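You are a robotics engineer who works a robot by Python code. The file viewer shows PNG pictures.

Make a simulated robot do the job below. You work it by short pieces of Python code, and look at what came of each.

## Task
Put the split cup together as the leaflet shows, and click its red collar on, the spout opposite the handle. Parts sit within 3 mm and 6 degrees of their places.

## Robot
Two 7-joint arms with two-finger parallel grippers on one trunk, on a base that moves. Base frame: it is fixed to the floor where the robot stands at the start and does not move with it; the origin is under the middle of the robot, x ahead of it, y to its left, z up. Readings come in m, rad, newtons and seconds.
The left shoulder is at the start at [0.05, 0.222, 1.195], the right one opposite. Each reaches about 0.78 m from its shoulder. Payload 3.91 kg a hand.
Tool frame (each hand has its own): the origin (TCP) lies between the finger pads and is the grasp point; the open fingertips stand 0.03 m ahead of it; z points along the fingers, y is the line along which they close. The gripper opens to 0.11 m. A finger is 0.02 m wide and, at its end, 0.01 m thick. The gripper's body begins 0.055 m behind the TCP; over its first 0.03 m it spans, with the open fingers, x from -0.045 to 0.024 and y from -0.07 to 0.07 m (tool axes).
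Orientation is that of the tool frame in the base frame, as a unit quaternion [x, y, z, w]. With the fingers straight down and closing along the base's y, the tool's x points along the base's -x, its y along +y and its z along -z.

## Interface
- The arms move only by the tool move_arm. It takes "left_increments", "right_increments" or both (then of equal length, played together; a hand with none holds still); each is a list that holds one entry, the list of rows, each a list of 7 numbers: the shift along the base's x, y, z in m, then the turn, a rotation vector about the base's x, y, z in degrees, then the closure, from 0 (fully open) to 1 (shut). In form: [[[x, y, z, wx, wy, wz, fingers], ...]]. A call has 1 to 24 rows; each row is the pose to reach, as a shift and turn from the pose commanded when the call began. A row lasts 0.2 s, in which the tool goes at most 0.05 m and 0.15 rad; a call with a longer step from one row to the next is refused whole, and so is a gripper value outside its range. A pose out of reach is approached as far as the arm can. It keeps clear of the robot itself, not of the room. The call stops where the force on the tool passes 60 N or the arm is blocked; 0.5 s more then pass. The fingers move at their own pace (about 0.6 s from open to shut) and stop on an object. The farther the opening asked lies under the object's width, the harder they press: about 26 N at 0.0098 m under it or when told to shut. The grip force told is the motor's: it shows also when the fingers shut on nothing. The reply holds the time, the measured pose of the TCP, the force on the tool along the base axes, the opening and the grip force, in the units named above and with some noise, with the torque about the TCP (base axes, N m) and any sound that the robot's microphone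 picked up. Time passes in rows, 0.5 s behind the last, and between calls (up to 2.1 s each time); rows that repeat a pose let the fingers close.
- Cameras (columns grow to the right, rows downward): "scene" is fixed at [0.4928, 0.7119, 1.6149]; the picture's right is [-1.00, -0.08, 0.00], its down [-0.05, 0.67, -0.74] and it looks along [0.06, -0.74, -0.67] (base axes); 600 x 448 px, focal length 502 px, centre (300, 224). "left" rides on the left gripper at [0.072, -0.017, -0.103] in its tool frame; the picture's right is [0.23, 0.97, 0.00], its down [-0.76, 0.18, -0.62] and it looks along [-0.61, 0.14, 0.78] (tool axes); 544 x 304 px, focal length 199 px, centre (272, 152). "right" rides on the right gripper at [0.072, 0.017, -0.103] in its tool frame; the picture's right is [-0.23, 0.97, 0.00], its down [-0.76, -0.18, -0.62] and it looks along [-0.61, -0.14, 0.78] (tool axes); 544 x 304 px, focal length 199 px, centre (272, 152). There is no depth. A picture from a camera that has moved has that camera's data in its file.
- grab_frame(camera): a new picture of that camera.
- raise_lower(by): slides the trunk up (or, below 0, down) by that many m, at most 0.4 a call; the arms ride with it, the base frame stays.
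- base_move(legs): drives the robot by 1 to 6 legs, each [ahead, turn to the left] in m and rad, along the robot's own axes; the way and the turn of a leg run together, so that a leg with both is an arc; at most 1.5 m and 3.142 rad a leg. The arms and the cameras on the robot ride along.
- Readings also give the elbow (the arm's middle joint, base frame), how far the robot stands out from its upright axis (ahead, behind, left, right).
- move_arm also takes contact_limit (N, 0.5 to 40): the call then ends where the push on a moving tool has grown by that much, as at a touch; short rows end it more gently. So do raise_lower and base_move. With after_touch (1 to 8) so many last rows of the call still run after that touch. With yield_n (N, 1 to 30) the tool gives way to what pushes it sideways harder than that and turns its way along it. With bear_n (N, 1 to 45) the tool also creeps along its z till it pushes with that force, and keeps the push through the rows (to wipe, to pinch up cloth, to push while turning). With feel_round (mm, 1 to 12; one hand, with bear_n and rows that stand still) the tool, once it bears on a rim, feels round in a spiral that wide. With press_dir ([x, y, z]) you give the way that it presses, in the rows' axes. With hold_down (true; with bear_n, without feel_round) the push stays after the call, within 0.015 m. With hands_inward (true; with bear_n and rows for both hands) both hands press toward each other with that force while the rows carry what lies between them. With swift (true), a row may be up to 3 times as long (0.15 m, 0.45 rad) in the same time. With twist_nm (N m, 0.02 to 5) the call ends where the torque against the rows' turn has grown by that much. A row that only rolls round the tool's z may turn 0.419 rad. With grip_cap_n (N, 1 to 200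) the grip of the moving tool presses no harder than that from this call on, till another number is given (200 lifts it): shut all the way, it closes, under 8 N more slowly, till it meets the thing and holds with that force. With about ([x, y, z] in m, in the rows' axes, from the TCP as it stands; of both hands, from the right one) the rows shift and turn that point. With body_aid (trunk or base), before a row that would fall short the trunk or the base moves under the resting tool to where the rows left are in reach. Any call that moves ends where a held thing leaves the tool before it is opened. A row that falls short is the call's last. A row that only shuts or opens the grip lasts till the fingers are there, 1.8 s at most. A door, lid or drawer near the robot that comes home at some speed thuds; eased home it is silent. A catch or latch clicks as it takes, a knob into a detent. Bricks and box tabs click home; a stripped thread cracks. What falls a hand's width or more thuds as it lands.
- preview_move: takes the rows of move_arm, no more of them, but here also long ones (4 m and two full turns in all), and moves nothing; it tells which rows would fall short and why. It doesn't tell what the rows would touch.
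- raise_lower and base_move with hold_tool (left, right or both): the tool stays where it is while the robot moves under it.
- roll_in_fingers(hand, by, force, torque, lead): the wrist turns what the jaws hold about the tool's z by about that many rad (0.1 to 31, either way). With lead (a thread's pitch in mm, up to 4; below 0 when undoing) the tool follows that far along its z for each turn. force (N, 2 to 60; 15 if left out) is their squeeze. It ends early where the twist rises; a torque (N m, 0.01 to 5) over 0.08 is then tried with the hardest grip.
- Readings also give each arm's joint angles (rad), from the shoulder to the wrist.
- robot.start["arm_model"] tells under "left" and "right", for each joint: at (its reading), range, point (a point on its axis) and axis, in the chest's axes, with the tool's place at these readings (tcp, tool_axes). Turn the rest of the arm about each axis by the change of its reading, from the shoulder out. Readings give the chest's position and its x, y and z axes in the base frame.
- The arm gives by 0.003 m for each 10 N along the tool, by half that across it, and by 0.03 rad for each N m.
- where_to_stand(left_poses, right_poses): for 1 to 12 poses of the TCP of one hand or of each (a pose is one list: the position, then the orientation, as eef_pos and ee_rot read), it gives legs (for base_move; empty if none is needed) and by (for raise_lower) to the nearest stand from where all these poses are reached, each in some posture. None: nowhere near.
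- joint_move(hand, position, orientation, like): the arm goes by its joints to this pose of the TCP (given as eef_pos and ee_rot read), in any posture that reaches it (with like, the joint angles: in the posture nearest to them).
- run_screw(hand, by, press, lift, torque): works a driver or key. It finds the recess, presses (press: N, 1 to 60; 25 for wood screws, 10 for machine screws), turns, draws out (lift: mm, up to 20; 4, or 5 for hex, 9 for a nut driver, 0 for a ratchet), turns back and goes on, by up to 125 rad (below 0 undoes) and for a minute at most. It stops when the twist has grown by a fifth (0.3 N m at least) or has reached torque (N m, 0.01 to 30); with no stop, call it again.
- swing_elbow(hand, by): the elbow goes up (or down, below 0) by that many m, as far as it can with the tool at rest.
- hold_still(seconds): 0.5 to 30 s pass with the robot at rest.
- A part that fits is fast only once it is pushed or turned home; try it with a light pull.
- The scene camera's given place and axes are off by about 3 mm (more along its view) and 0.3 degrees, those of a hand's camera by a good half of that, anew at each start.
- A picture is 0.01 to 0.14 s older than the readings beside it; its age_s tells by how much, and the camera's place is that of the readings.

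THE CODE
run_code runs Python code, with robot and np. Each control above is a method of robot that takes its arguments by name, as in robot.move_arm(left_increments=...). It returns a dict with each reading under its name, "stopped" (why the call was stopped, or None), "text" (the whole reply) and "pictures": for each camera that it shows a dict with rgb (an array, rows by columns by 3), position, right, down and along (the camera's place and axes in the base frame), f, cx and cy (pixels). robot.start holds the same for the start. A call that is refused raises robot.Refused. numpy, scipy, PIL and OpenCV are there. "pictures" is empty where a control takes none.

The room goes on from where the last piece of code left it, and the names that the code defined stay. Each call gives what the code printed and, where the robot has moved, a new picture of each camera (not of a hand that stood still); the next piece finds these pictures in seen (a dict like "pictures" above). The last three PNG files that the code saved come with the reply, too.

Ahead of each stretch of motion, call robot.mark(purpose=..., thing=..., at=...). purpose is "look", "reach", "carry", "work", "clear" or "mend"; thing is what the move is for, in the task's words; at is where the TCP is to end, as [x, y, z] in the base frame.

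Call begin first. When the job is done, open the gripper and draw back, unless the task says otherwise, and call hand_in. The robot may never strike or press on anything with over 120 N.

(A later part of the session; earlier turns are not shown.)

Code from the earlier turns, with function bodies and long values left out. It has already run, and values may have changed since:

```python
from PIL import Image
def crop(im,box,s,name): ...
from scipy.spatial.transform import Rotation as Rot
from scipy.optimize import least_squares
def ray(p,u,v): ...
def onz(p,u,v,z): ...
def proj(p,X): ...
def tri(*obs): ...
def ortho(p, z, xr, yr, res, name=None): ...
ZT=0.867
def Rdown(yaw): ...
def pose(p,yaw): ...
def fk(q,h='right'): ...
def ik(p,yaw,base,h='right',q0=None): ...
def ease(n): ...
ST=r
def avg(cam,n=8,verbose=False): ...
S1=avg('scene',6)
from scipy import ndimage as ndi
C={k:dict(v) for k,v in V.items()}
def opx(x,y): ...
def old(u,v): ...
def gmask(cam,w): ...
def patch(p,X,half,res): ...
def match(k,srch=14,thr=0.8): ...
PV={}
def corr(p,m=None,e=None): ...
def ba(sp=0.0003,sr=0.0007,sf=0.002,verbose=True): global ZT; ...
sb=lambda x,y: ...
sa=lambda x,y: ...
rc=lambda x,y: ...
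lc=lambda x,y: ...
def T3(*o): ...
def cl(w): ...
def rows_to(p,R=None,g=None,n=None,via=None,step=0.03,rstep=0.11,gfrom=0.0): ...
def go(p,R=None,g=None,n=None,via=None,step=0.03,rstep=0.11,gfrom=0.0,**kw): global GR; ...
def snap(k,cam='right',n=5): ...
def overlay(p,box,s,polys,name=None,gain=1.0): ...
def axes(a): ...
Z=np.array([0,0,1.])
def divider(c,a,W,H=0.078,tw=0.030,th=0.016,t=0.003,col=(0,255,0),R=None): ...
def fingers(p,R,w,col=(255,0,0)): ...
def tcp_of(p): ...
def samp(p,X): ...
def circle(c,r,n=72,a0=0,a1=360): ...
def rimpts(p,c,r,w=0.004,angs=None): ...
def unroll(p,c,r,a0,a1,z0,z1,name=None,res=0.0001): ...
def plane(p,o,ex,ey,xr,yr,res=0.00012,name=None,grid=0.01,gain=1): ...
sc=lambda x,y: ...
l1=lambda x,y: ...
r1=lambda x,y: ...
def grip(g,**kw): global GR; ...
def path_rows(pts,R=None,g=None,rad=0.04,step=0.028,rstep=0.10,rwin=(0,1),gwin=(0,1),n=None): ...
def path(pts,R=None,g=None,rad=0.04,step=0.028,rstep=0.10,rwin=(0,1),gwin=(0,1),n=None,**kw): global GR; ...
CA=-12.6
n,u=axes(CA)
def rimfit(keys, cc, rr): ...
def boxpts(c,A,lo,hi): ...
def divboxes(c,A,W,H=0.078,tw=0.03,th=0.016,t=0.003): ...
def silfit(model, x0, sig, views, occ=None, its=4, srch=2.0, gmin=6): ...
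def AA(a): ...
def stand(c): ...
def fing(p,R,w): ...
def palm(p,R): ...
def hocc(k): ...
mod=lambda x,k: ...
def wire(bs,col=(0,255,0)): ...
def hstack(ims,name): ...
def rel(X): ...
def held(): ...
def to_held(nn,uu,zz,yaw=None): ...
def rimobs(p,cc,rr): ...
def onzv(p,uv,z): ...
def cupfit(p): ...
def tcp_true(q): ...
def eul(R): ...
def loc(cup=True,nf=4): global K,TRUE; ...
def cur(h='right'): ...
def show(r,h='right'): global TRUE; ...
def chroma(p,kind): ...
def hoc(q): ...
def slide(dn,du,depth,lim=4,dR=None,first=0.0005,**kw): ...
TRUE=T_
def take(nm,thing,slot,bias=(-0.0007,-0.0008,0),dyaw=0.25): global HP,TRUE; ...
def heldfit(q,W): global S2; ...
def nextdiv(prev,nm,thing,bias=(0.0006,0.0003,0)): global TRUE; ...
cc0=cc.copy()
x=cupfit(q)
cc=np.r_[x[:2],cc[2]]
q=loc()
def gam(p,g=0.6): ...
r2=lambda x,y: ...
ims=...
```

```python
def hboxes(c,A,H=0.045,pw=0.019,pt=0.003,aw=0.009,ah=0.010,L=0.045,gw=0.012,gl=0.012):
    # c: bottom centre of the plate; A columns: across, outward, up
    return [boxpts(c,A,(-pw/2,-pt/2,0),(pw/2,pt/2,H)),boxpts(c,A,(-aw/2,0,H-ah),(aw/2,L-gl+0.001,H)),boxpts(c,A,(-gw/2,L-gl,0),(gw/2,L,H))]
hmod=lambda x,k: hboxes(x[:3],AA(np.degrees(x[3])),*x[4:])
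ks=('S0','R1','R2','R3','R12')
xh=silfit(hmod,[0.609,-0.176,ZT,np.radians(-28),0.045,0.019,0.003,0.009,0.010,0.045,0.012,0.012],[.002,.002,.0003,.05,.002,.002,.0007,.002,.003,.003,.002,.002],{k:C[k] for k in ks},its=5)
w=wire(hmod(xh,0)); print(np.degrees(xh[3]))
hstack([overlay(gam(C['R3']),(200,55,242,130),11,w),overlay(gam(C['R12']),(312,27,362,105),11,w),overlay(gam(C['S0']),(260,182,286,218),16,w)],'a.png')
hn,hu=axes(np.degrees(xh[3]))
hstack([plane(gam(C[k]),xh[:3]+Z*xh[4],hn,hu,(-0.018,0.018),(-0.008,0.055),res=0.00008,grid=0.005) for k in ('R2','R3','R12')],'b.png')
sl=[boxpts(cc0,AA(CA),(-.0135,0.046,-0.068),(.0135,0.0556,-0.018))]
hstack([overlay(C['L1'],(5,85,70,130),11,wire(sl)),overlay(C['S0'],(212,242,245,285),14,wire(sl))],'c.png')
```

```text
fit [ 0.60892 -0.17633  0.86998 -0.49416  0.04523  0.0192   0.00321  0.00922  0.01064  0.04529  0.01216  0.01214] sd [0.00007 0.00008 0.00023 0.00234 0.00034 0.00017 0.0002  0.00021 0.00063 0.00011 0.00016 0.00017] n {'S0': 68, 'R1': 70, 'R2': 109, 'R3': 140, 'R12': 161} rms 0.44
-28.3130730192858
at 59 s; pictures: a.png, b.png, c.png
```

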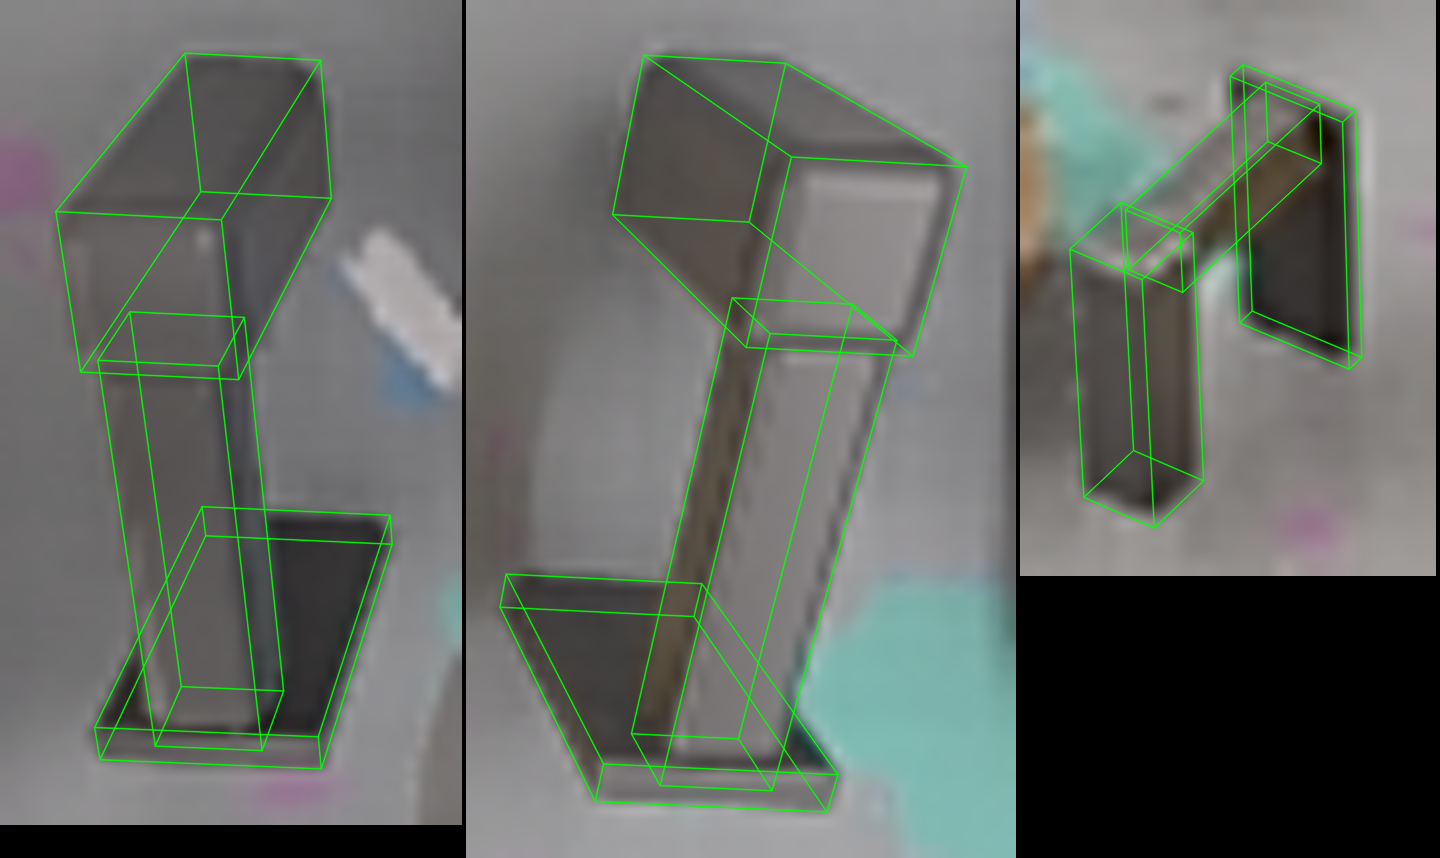

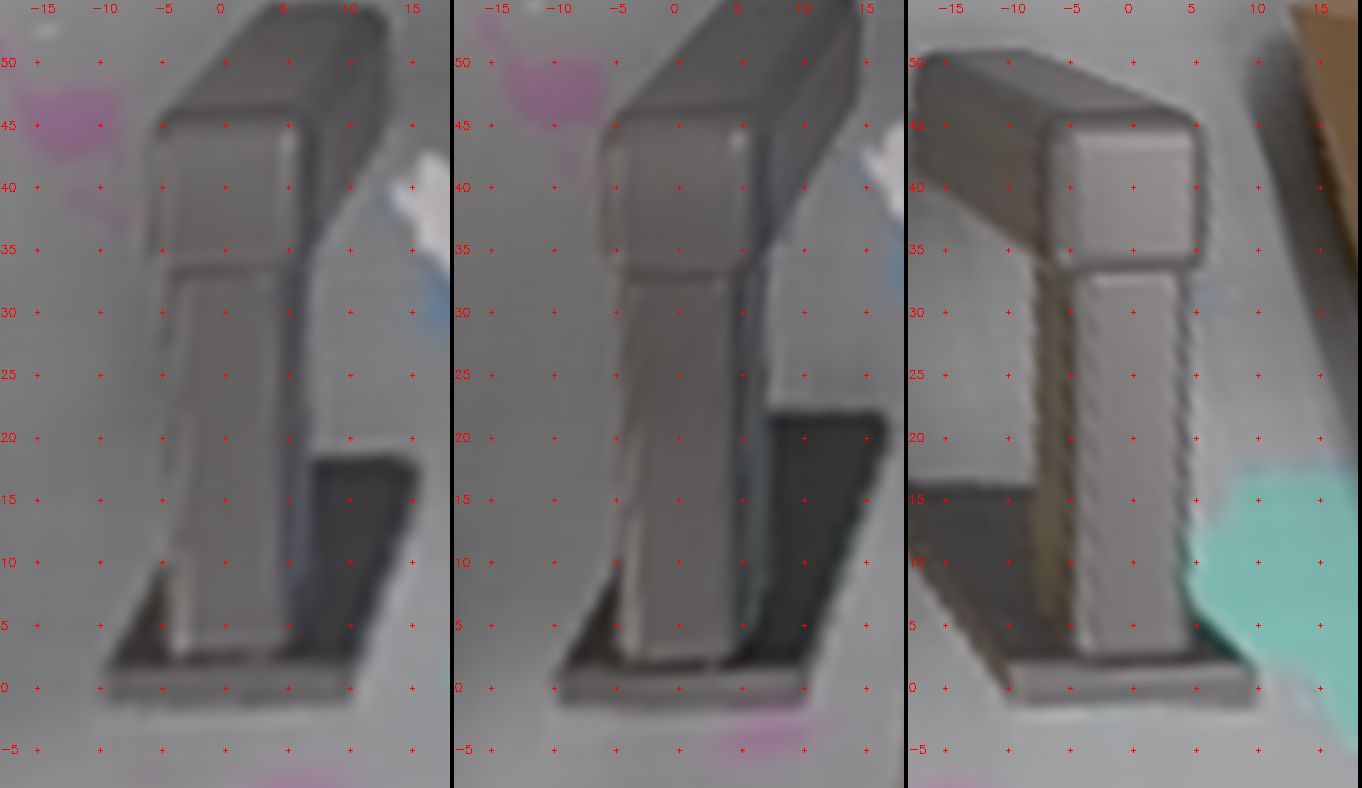

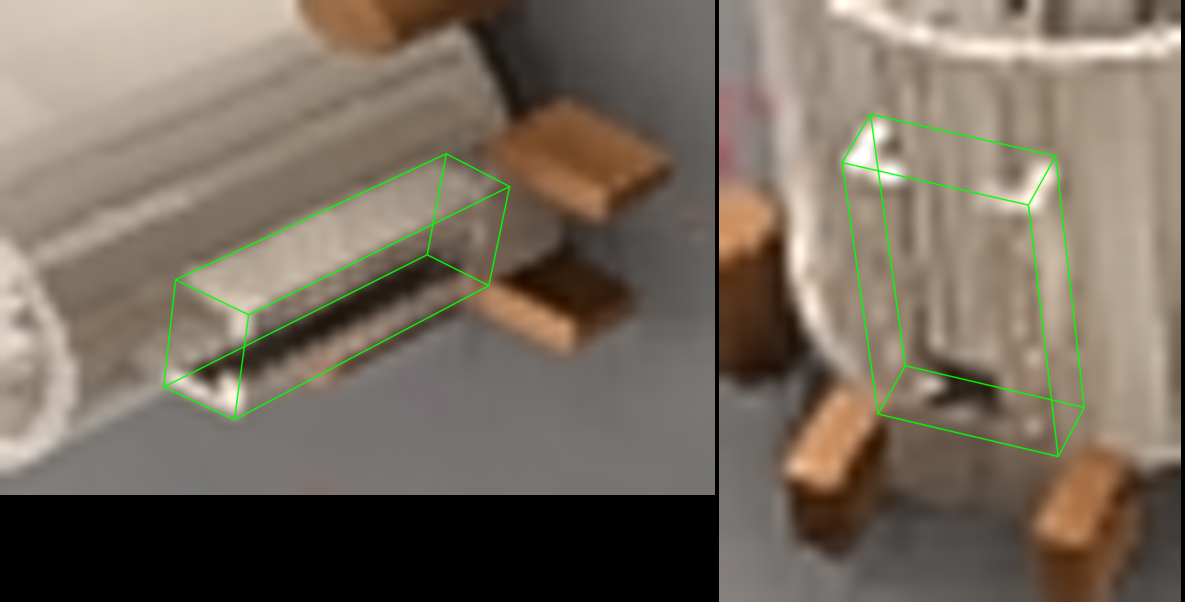

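```python
p0,_=cur()
robot.mark(purpose='clear',thing='second yellow divider',at=[float(p0[0]),float(p0[1]),1.03])
T_=TRUE; grip(cl(0.0066)); TRUE=T_
HA=np.degrees(xh[3])-0.1; c=xh[:3]+hu*0.0195
robot.mark(purpose='reach',thing='handle',at=[float(c[0]),float(c[1]),0.930])
path([[p0[0],p0[1],1.045],[c[0],c[1],1.03],[c[0],c[1],0.930]],Rdown(-90+HA),cl(0.028),rad=[0.035,0.06],gwin=(0.3,0.45),rwin=(0.25,0.75))
q=loc(cup=False)
print('plate from tcp',((xh[:3]-TRUE[0])@AA(HA)*1000).round(2))
overlay(gam(q),(215,50,330,180),8,wire(hmod(xh,0))+fingers(*cur(),ST['right_gripper_width']),'a.png');
```

```text
t 59.8 stop None tcp [0.63516 0.01318 0.98596] rd [0.6368, 0.0152, 0.9841] eul [-102.51   -0.07    0.  ] F [-0.3, -0.2, 0.3] T [0.02, 0.04, -0.01] w 0.0057 g 0.1
    ['left_mean force: [0.11, 0.0, -0.2]', 'right_mean force: [-0.19, -0.12, -0.09]']
t 62.7 stop None tcp [ 0.61881 -0.1591   0.93011] rd [0.6197, -0.1574, 0.9296] eul [-118.43    0.23    0.19] F [0.0, -0.5, 0.6] T [-0.01, -0.02, -0.01] w 0.029 g 0.0
   R19 10 0 e [-0.34 -0.55 -0.39  0.12  0.08 -0.69] true [ 0.61842 -0.1596   0.92973] [-118.47    0.24    0.2 ] held [  -7.76 -173.12 -136.48]
plate from tcp [ -0.39 -19.24 -59.75]
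at 63 s; pictures: scene, right, a.png
```

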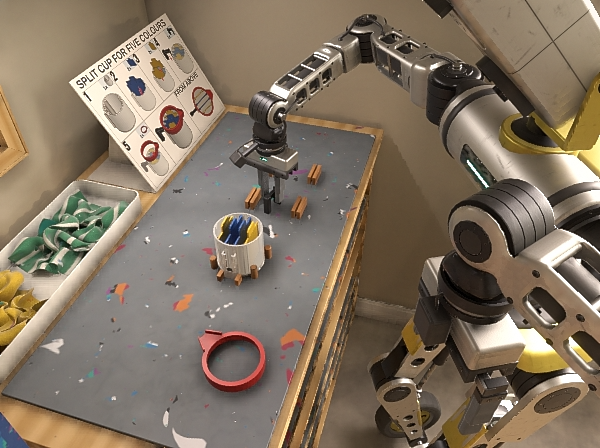

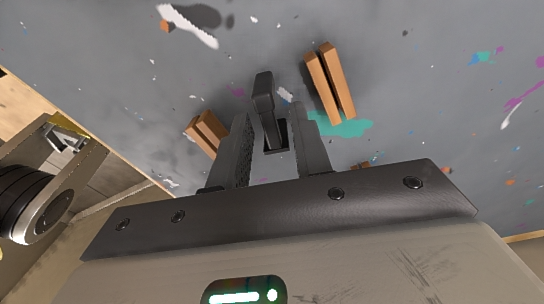

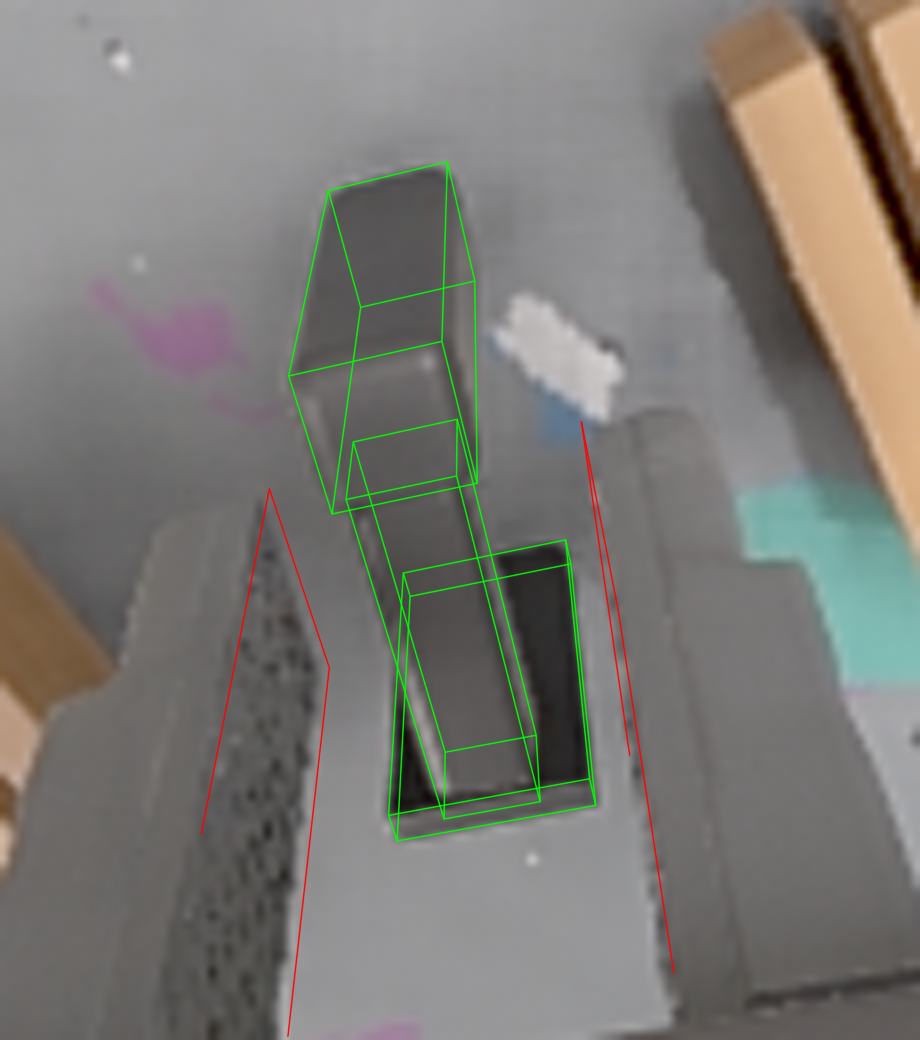

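```python
T_=TRUE; grip(1.0); TRUE=T_
assert 0.005<ST['right_gripper_width']<0.0105
p0,Ra=TRUE; HP=Ra.inv().apply(xh[:3]-p0); print(HP); HP[1]=-0.0002
p,R=to_held(0,50.7,4.0); p=p+[-0.0004,-0.0003,0]
robot.mark(purpose='carry',thing='handle',at=[float(p[0]),float(p[1]),float(p[2]-0.067)])
path([[p0[0],p0[1],1.058],[p[0],p[1],1.058],p],Rdown(-90+CA+0.1),rad=[0.08,0.03],rwin=(0.15,0.8))
q=loc(cup=False); x=cupfit(q)
S2=corr(avg('scene',5),None,PV['S0'])
def heldA(): return TRUE[1].as_matrix()@np.array([[0,1,0],[1,0,0],[0,0,-1.]])
def slotw(): return [([cc+AA(CA)@np.array([a,b,-18])/1000 for a,b in ((-10.6,47),(-10.6,53),(-5.6,53),(-5.6,55.6),(-13.5,55.6),(-13.5,46))],(255,0,0)),([cc+AA(CA)@np.array([-a,b,-18])/1000 for a,b in ((-10.6,47),(-10.6,53),(-5.6,53),(-5.6,55.6),(-13.5,55.6),(-13.5,46))],(255,0,0)),(circle(cc,0.048),(255,0,0))]
w=wire(hboxes(TRUE[0]+TRUE[1].apply(HP),heldA(),*xh[4:]))+slotw()
hstack([overlay(gam(q,0.75),(225,55,335,185),7,w),overlay(gam(S2,0.75),(200,190,270,285),9,w)],'a.png')
```

```text
t 63.3 stop None tcp [ 0.61895 -0.15911  0.9304 ] rd [0.6198, -0.1574, 0.9298] eul [-118.42    0.21    0.19] F [0.5, -0.5, 0.7] T [-0.01, 0.0, 0.01] w 0.0088 g 25.9
    ['left_mean force: [-0.32, -0.04, -0.49]', 'right_mean force: [-0.21, 0.01, 0.26]']
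[-0.0193  -0.00006  0.05973]
t 66.5 stop None tcp [0.67812 0.07683 1.02025] rd [0.679, 0.0781, 1.0175] eul [-102.49   -0.2     0.04] F [-0.4, 0.2, -0.1] T [0.01, -0.03, -0.03] w 0.0088 g 26.0
   R20 14 0 e [ 0.53 -1.01 -1.45 -0.48 -0.43  0.68] true [0.67873 0.07575 1.01881] [-102.45   -0.22    0.01] held [ 0.57 50.19  4.18]
   cup in view rel [ 1.06 -0.18  0.  ] R 0.04787 31 0.1
at 67 s; pictures: scene, right, a.png
```

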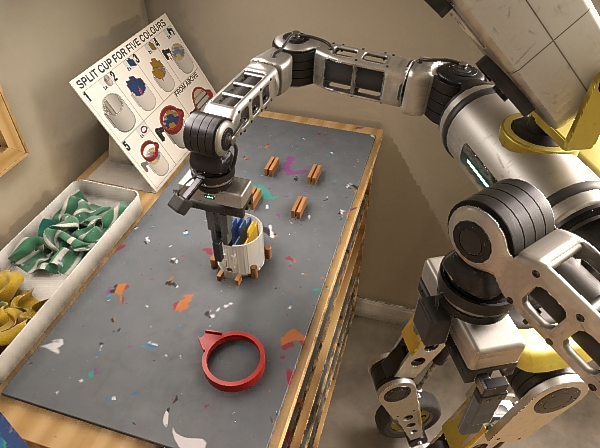

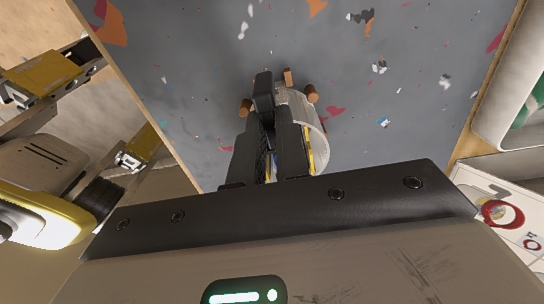

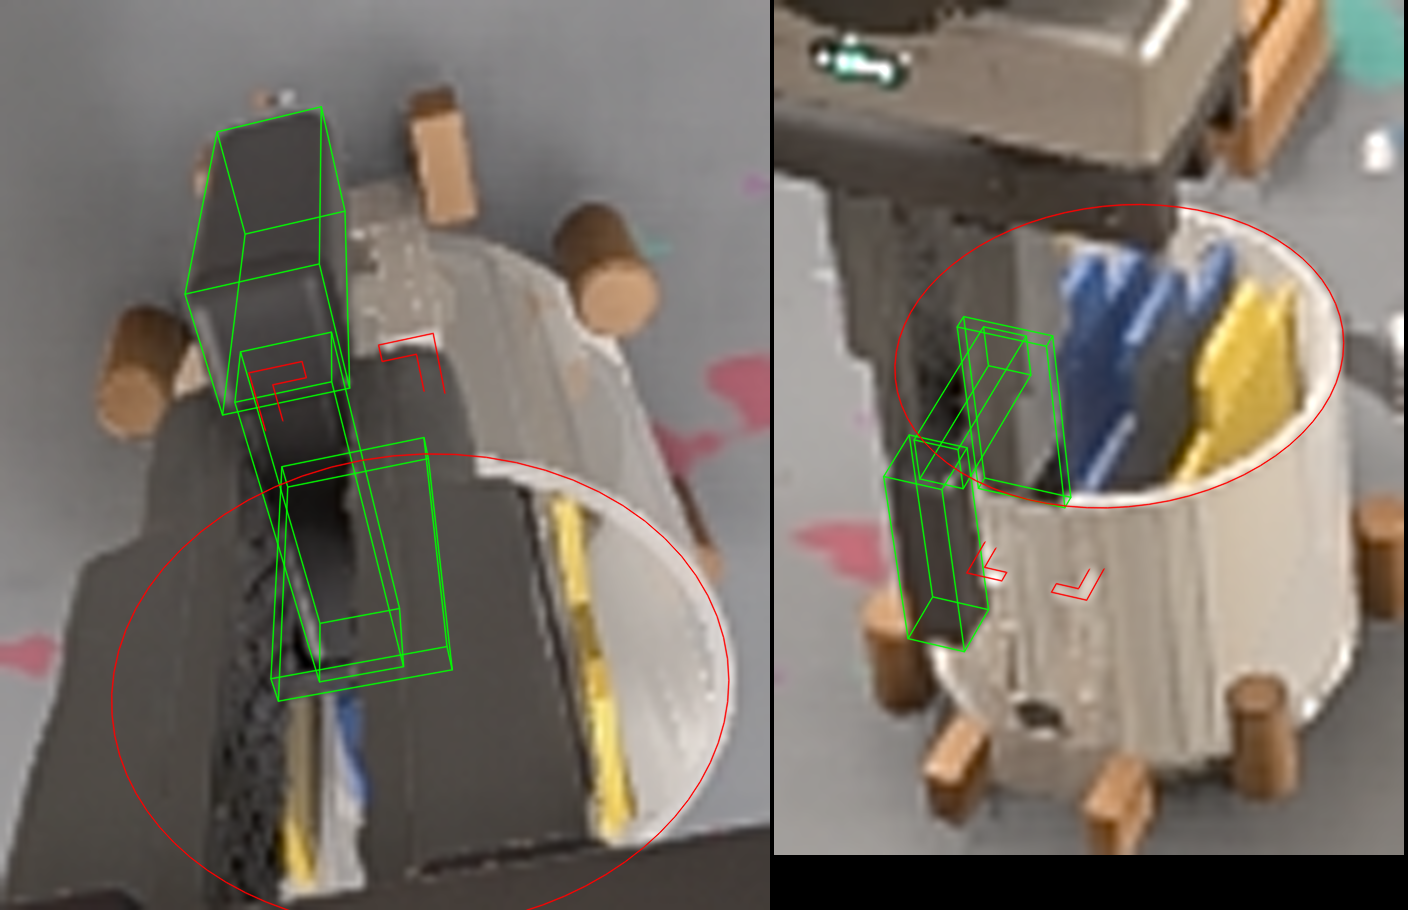

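```python
def regcup(Sa,Sb):
    # shift of the cup's right silhouette and T-slot tops between two scene pictures
    for nm,(x0,y0,x1,y1) in {'right wall':(260,232,268,243),'slot tops':(224,250,238,260),'rim front':(236,240,256,249),'foot':(236,268,250,278)}.items():
        A=Sa['rgb'].mean(-1);B=Sb['rgb'].mean(-1); yy,xx=np.mgrid[y0:y1,x0:x1]
        def f(t):
            b=ndi.map_coordinates(B,[yy+t[1],xx+t[0]],order=3).ravel(); a=A[yy,xx].ravel()
            return np.r_[(a-a.mean())/a.std()-(b-b.mean())/b.std(),0.3*t]
        s=least_squares(f,[0.,0.],diff_step=None); print(nm,s.x.round(2),np.std(s.fun).round(2))
regcup(S1,S2)
hstack([plane(q,cc-[0,0,0.018],n,u,(-0.005,0.025),(0.04,0.075),res=0.00006,grid=0.005),plane(q,cc-[0,0,0.002],n,u,(0.01,0.055),(-0.045,0.055),res=0.00012,grid=0.005)],'a.png')
hstack([plane(corr(S1,None,PV['S0']),cc-[0,0,0.018],n,u,(-0.02,0.02),(0.04,0.07),res=0.00007,grid=0.005),plane(S2,cc-[0,0,0.018],n,u,(-0.02,0.02),(0.04,0.07),res=0.00007,grid=0.005)],'b.png')
```

```text
right wall [0.2  0.14] 0.17
slot tops [ 0.2  -0.11] 0.77
rim front [-0.57  0.1 ] 0.65
foot [-0.01 -0.06] 0.35
at 67 s; pictures: a.png, b.png
```

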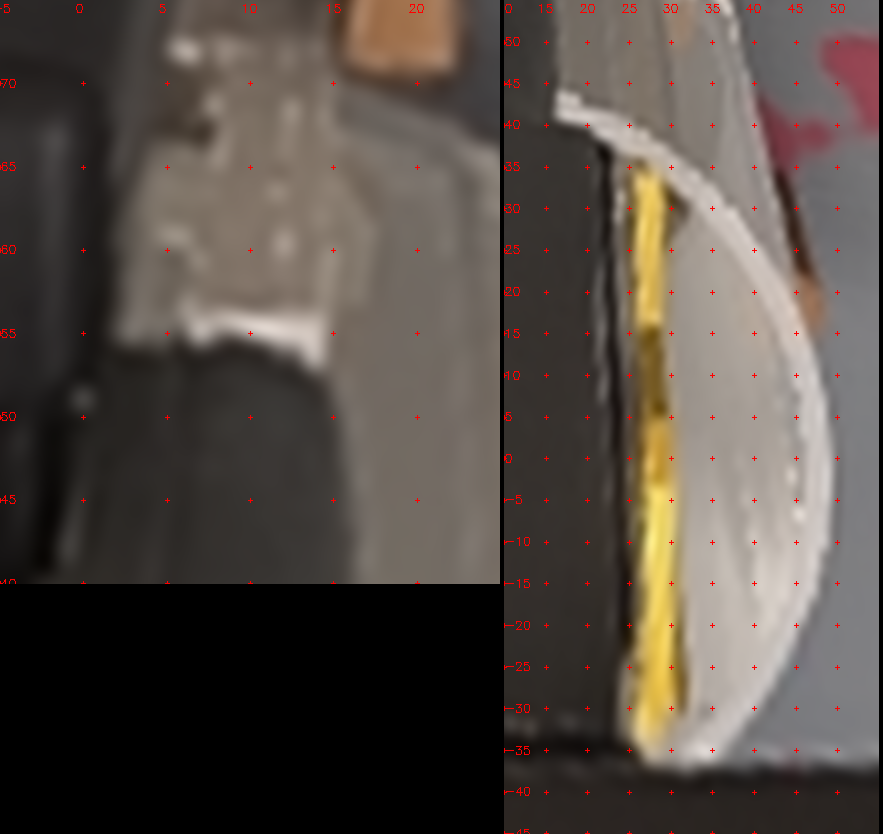

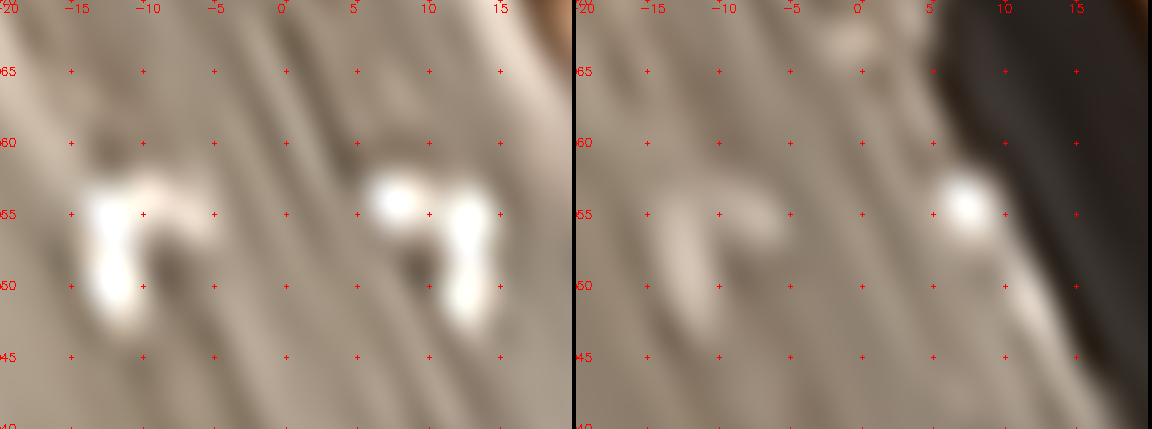

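```python
slide(0.35,0.6,0.072,4)
q=loc(cup=False)
S2=corr(avg('scene',5),None,PV['S0'])
w=wire(hboxes(TRUE[0]+TRUE[1].apply(HP),heldA(),*xh[4:]))+slotw()
hstack([overlay(gam(q,0.75),(225,55,335,185),7,w),overlay(gam(S2,0.75),(200,200,270,295),9,w)],'a.png')
```

```text
t 70.8 stop stopped in row 18 (right hand): the force on the tool changed by as much as was asked; the commanded pose now lies on the row's line, as far along as the tool got tcp [0.67801 0.07731 0.95297] rd [0.6795, 0.078, 0.9534] eul [-102.47   -0.29   -0.03] F [-0.1, -0.8, 1.1] T [0.0, -0.02, 0.02] w 0.0088 g 26.2
    ["stopped in row 18 (right hand): the force on the tool changed by as much as was asked; the commanded pose now lies on the row's line, as far along as the tool got"]
   R21 10 0 e [ 0.6  -0.57 -0.85  0.11 -0.1   0.65] true [0.67866 0.07673 0.95211] [-102.43   -0.3    -0.02] held [  0.37  51.11 -62.52]
at 71 s; pictures: scene, right, a.png
```

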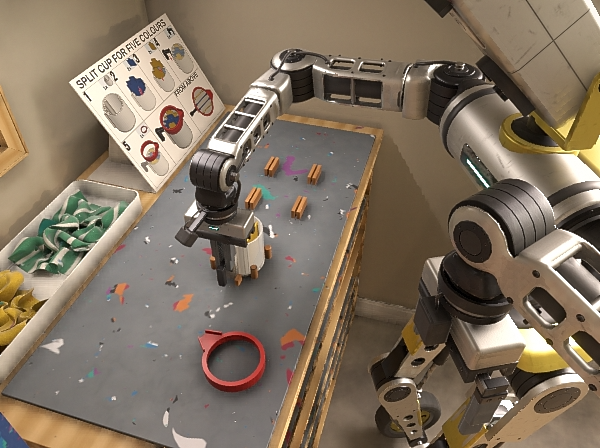

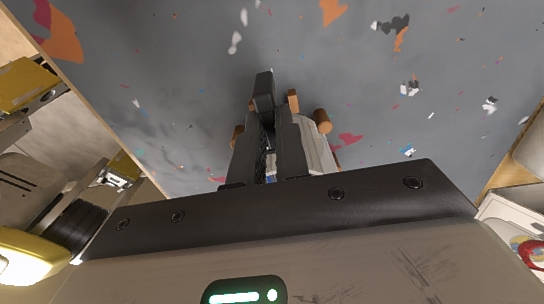

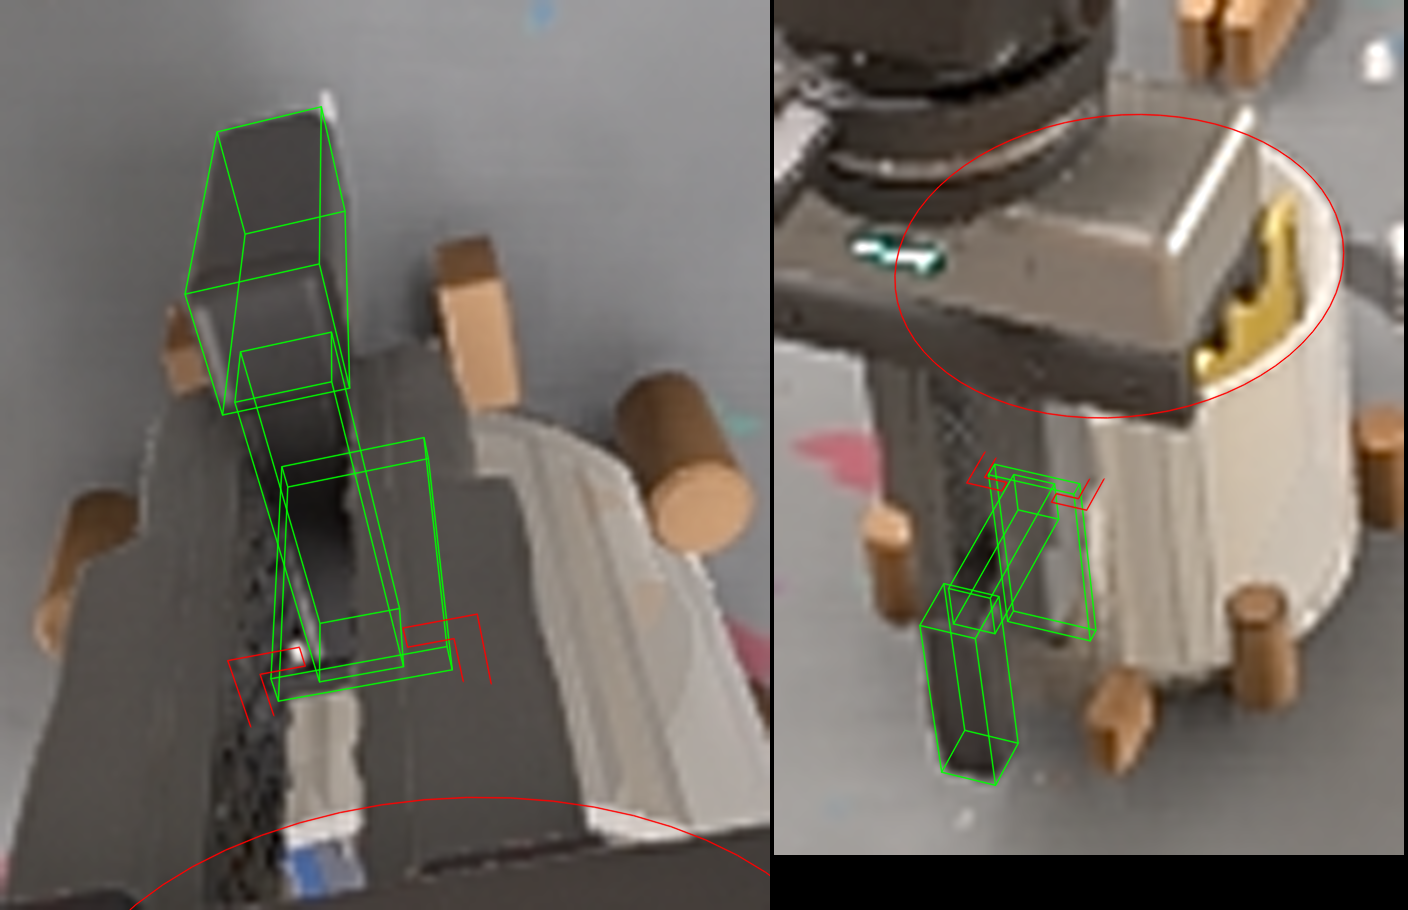

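```python
def cyl(c,r,h,nn=48): return np.r_[circle(c,r,nn+1)[:-1],circle(np.array(c)+[0,0,h],r,nn+1)[:-1]]
kc=np.array([0.638,0.248,ZT])
def spoutocc(c,a): return [boxpts(c,AA(a),(0.04,-0.026,0.008),(0.08,0.026,0.028))]
cm=lambda x,k:[cyl([x[0],x[1],ZT],x[2],x[3])]
ks=('S0','R0','L0','R1')
xc=[*kc[:2],0.0525,0.018]
for sr in (5,2):
    xc=silfit(cm,xc,[.005,.005,.003,.005],{k:chroma(C[k],'red') for k in ks},{k:spoutocc(np.r_[xc[:2],ZT],-36)+(hocc(k) if k=='R1' else []) for k in ks},srch=sr)
kc=np.r_[xc[:2],ZT]
sn,su=axes(-36-90)
im=plane(C['S0'],kc+Z*xc[3],sn,su,(-0.06,0.06),(-0.06,0.085),res=0.00014,grid=0.01,name='a.png')
hstack([plane(C[k],kc+Z*xc[3],sn,su,(-0.06,0.06),(-0.06,0.085),res=0.0002,grid=0.01) for k in ('L0','R0')],'b.png')
```

```text
fit [0.63607 0.25109 0.0517  0.02065] sd [0.00012 0.0001  0.0001  0.00022] n {'S0': 111, 'R0': 74, 'L0': 49, 'R1': 73} rms 0.28
fit [0.63606 0.2511  0.0517  0.02064] sd [0.00012 0.0001  0.0001  0.00022] n {'S0': 110, 'R0': 72, 'L0': 48, 'R1': 73} rms 0.28
at 71 s; pictures: a.png, b.png
```

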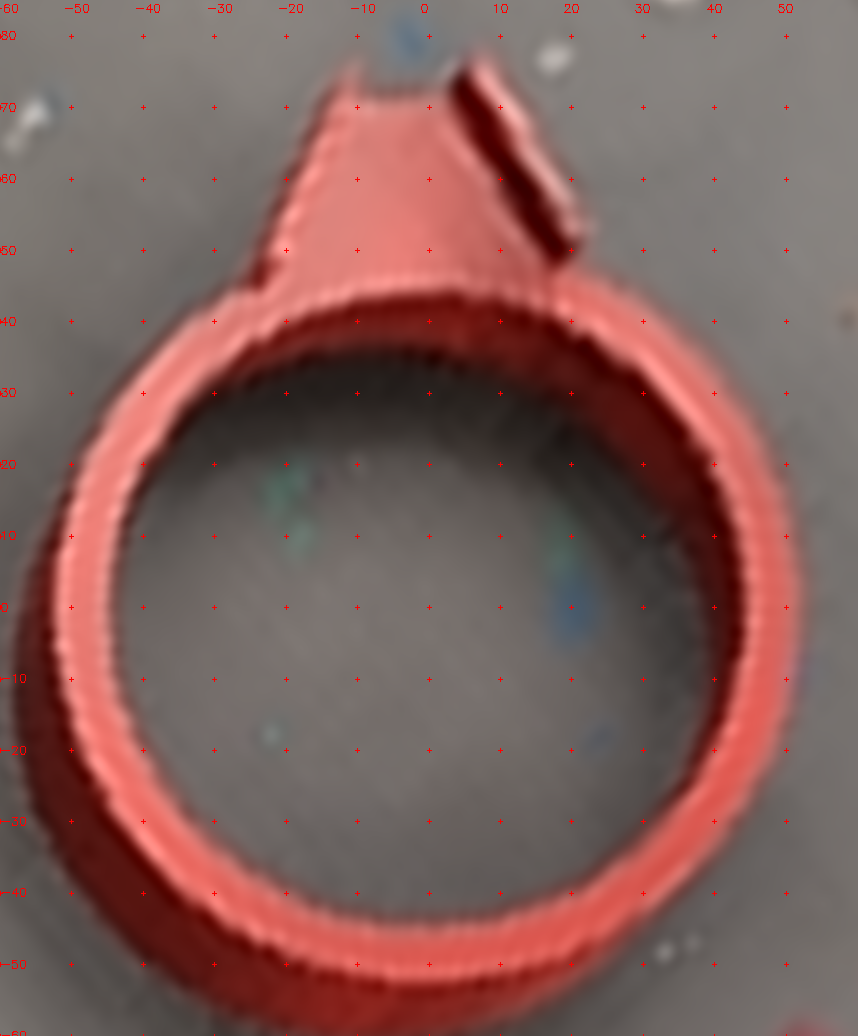

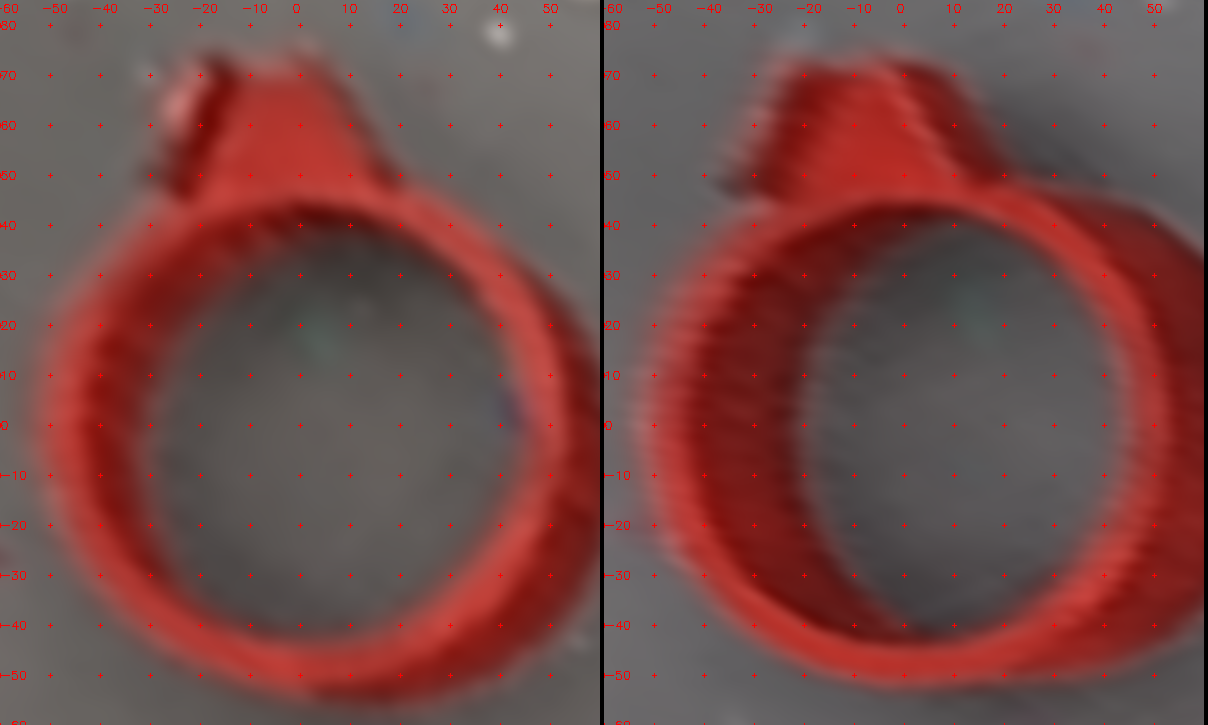

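```python
p0,_=cur(); KA=-32.2
pts=[[p0[0],p0[1],1.005],[kc[0],kc[1],0.99],[kc[0],kc[1],0.932]]
kw=dict(rad=[0.03,0.045],gwin=(0.2,0.7),rwin=(0.2,0.92))
rows,_=path_rows(pts,Rdown(KA),0.0,**kw)
pv=robot.preview_move(right_increments=[rows])['text']; print(pv)
if pv.startswith('every row'):
    robot.mark(purpose='clear',thing='handle',at=[float(p0[0]),float(p0[1]),1.0])
    T_=TRUE; grip(cl(0.026)); TRUE=T_
    robot.mark(purpose='reach',thing='red collar',at=[float(kc[0]),float(kc[1]),0.903])
    path(pts,Rdown(KA),0.0,**kw); print(ST['right_joint angles'],ST['chest position'])
    q=loc(cup=False); S3=corr(avg('scene',6),None,PV['S0'])
    print('collar from tcp',TRUE[1].inv().apply(kc-TRUE[0])*1000)
    overlay(q,(150,10,410,200),5,[(circle(kc+Z*0.02,0.052),(0,255,0)),(circle(kc,0.052),(0,255,0))]+fingers(*TRUE,0.11),'a.png')
    crop(S3,(195,200,280,295),11,'b.png')
```

```text
every row is in reach
t 71.3 stop None tcp [0.67801 0.07731 0.95287] rd [0.6795, 0.078, 0.9533] eul [-102.47   -0.29   -0.03] F [0.9, 0.0, 0.0] T [0.05, 0.03, 0.03] w 0.0256 g 0.2
    ['left_mean force: [0.26, 0.08, -0.08]', 'right_mean force: [0.0, -0.03, 0.3]']
t 75.3 stop None tcp [0.63564 0.25073 0.93166] rd [0.6372, 0.2532, 0.9303] eul [-32.26   0.16  -0.22] F [-0.6, 0.6, 0.3] T [-0.03, 0.0, -0.03] w 0.1094 g 0.0
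[1.457, 0.089, -1.665, 1.215, -1.639, 1.438, -1.168] [0.1764, 0.1008, 1.196]
   R22 13 0 e [ 0.63  0.19 -0.36  1.67 -0.78  1.28] true [0.63641 0.25115 0.93125] [-32.19   0.11  -0.12] held [-61.04 224.56 -83.38]
collar from tcp [ 0.23347 -0.0569  61.33823]
at 75 s; pictures: scene, right, a.png, b.png
```

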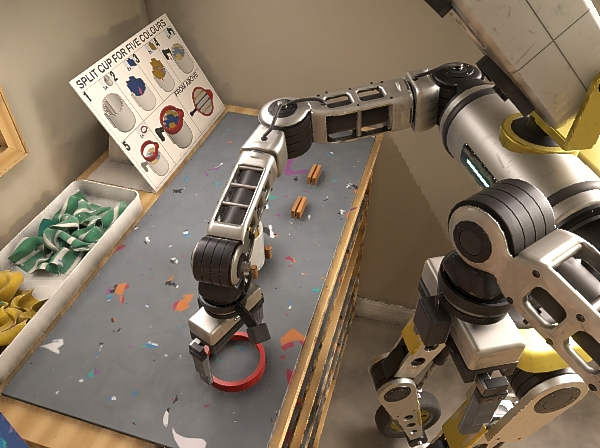

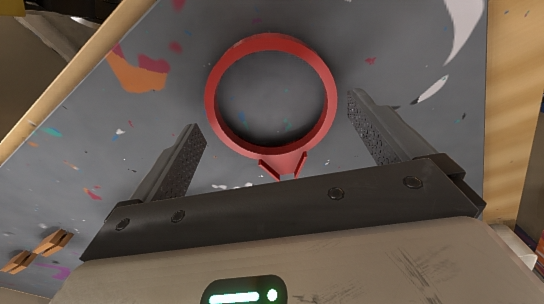

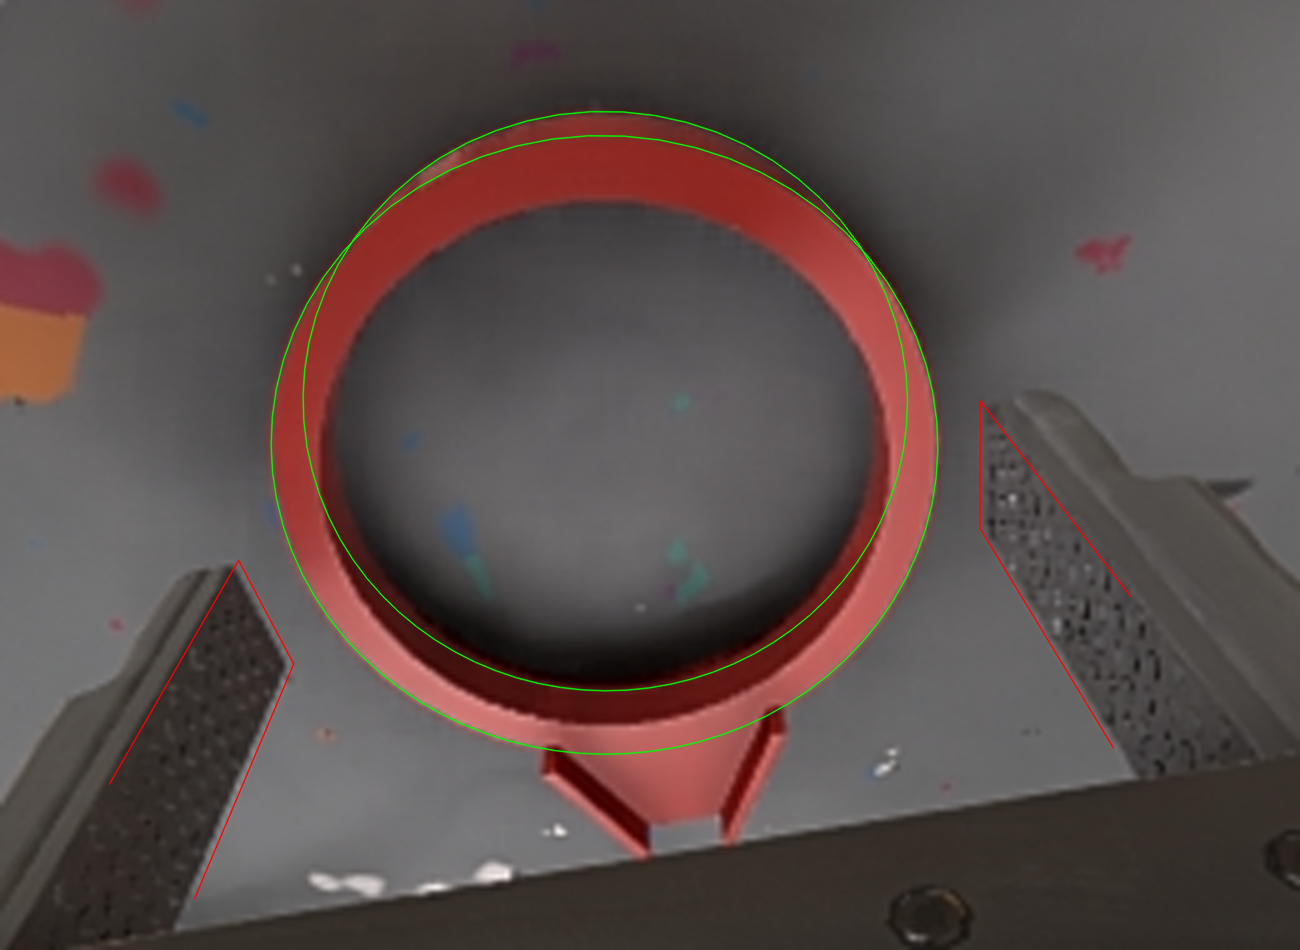

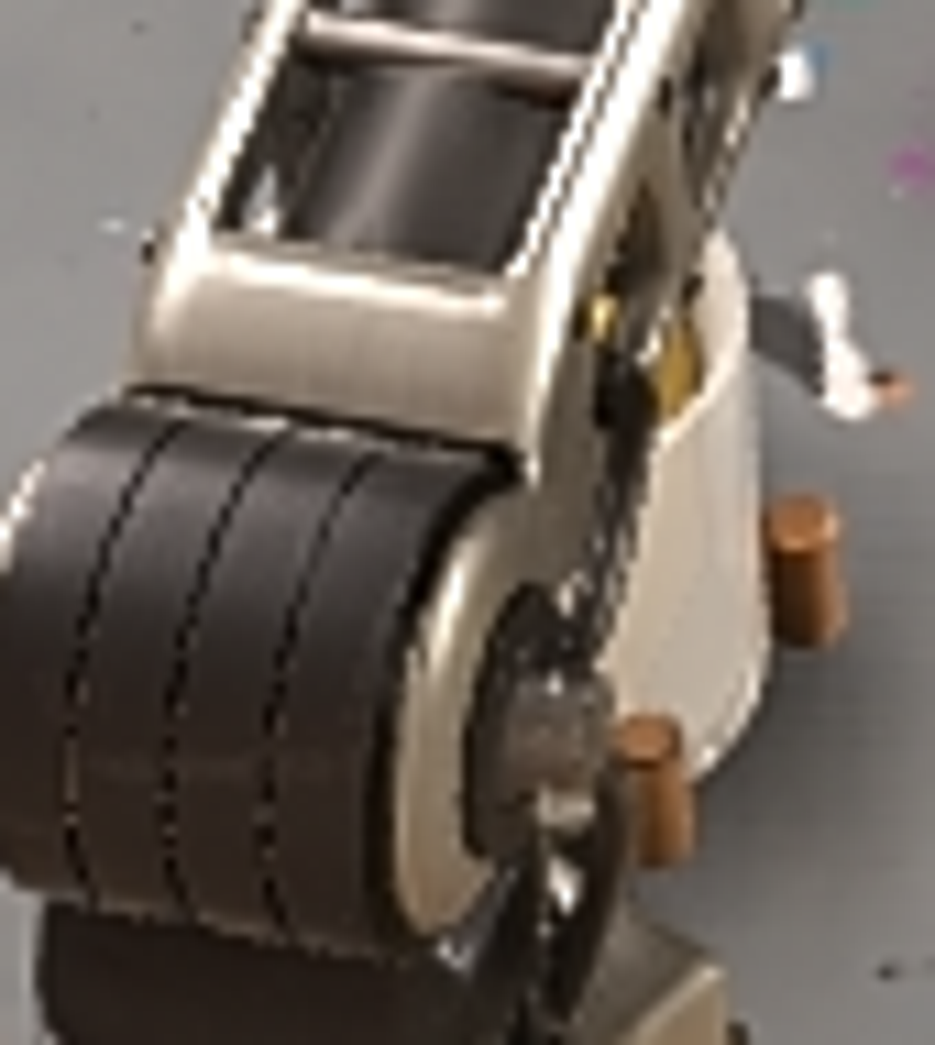

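```python
sn,su=axes(KA-90)
plane(q,kc+Z*0.02,sn,su,(-0.06,0.06),(-0.06,0.085),res=0.00014,grid=0.01,name='c.png')
go([kc[0],kc[1],0.9035],Rdown(KA),n=4,contact_limit=5)
assert ST['stopped'] is None
q=loc(cup=False); T_=TRUE; grip(1.0); TRUE=T_
assert 0.099<ST['right_gripper_width']<0.106
p0,Ra=TRUE; HP=Ra.inv().apply(kc-p0); print(HP); HP[1]=-0.0002
cc=cc+n*0.0006
p,R=to_held(0,0,4.5)
robot.mark(purpose='carry',thing='red collar',at=[float(p[0]),float(p[1]),float(p[2]-0.02)])
path([[p0[0],p0[1],1.036],[p[0],p[1],1.036],p],R,rad=[0.09,0.03],rwin=(0.1,0.85))
q=loc(cup=False); S2=corr(avg('scene',5),None,PV['S0'])
def collarw():
    b=TRUE[0]+TRUE[1].apply(HP); return [(circle(b+Z*0.02,0.052),(0,255,0)),(circle(b+Z*0.02,0.0445),(0,255,0)),(circle(b,0.052),(0,255,0))]
w=collarw()+slotw()
hstack([overlay(q,(185,0,365,190),5,w),overlay(S2,(195,185,285,300),6,w)],'a.png')
plane(q,cc-[0,0,0.002],n,u,(-0.06,0.06),(-0.06,0.075),res=0.00013,grid=0.005,name='b.png');
```

```text
t 76.8 stop None tcp [0.6352  0.2513  0.90475] rd [0.6357, 0.2517, 0.9035] eul [-32.21   0.15  -0.2 ] F [0.3, -0.5, -0.4] T [-0.01, 0.0, 0.01] w 0.1094 g 0.2
   R23 12 0 e [ 0.6  -0.53 -1.56  0.45  0.07  0.06] true [0.6358  0.25082 0.90316] [-32.21   0.15  -0.17] held [ -61.59  224.03 -111.46]
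t 77.8 stop None tcp [0.63442 0.25074 0.9039 ] rd [0.6355, 0.2518, 0.9033] eul [-32.27  -0.23  -0.2 ] F [-0.1, 0.8, -0.4] T [-0.02, 0.0, 0.0] w 0.1032 g 26.4
    ['left_mean force: [0.09, 0.02, -0.17]', 'right_mean force: [-0.19, 0.08, 0.14]']
[-0.00009  0.00051  0.03325]
t 81.7 stop None tcp [0.66333 0.00859 0.99453] rd [0.6628, 0.0087, 0.9935] eul [-102.87   -0.4    -0.05] F [0.8, 0.5, -0.2] T [0.01, -0.03, 0.01] w 0.1032 g 25.9
   R24 7 0 e [ 0.05 -0.25  0.12 -0.44  0.27  0.81] true [0.66341 0.00827 0.99469] [-102.83   -0.38   -0.07] held [-0.32  0.15  6.56]
at 82 s; pictures: scene, right, c.png, a.png, b.png
```

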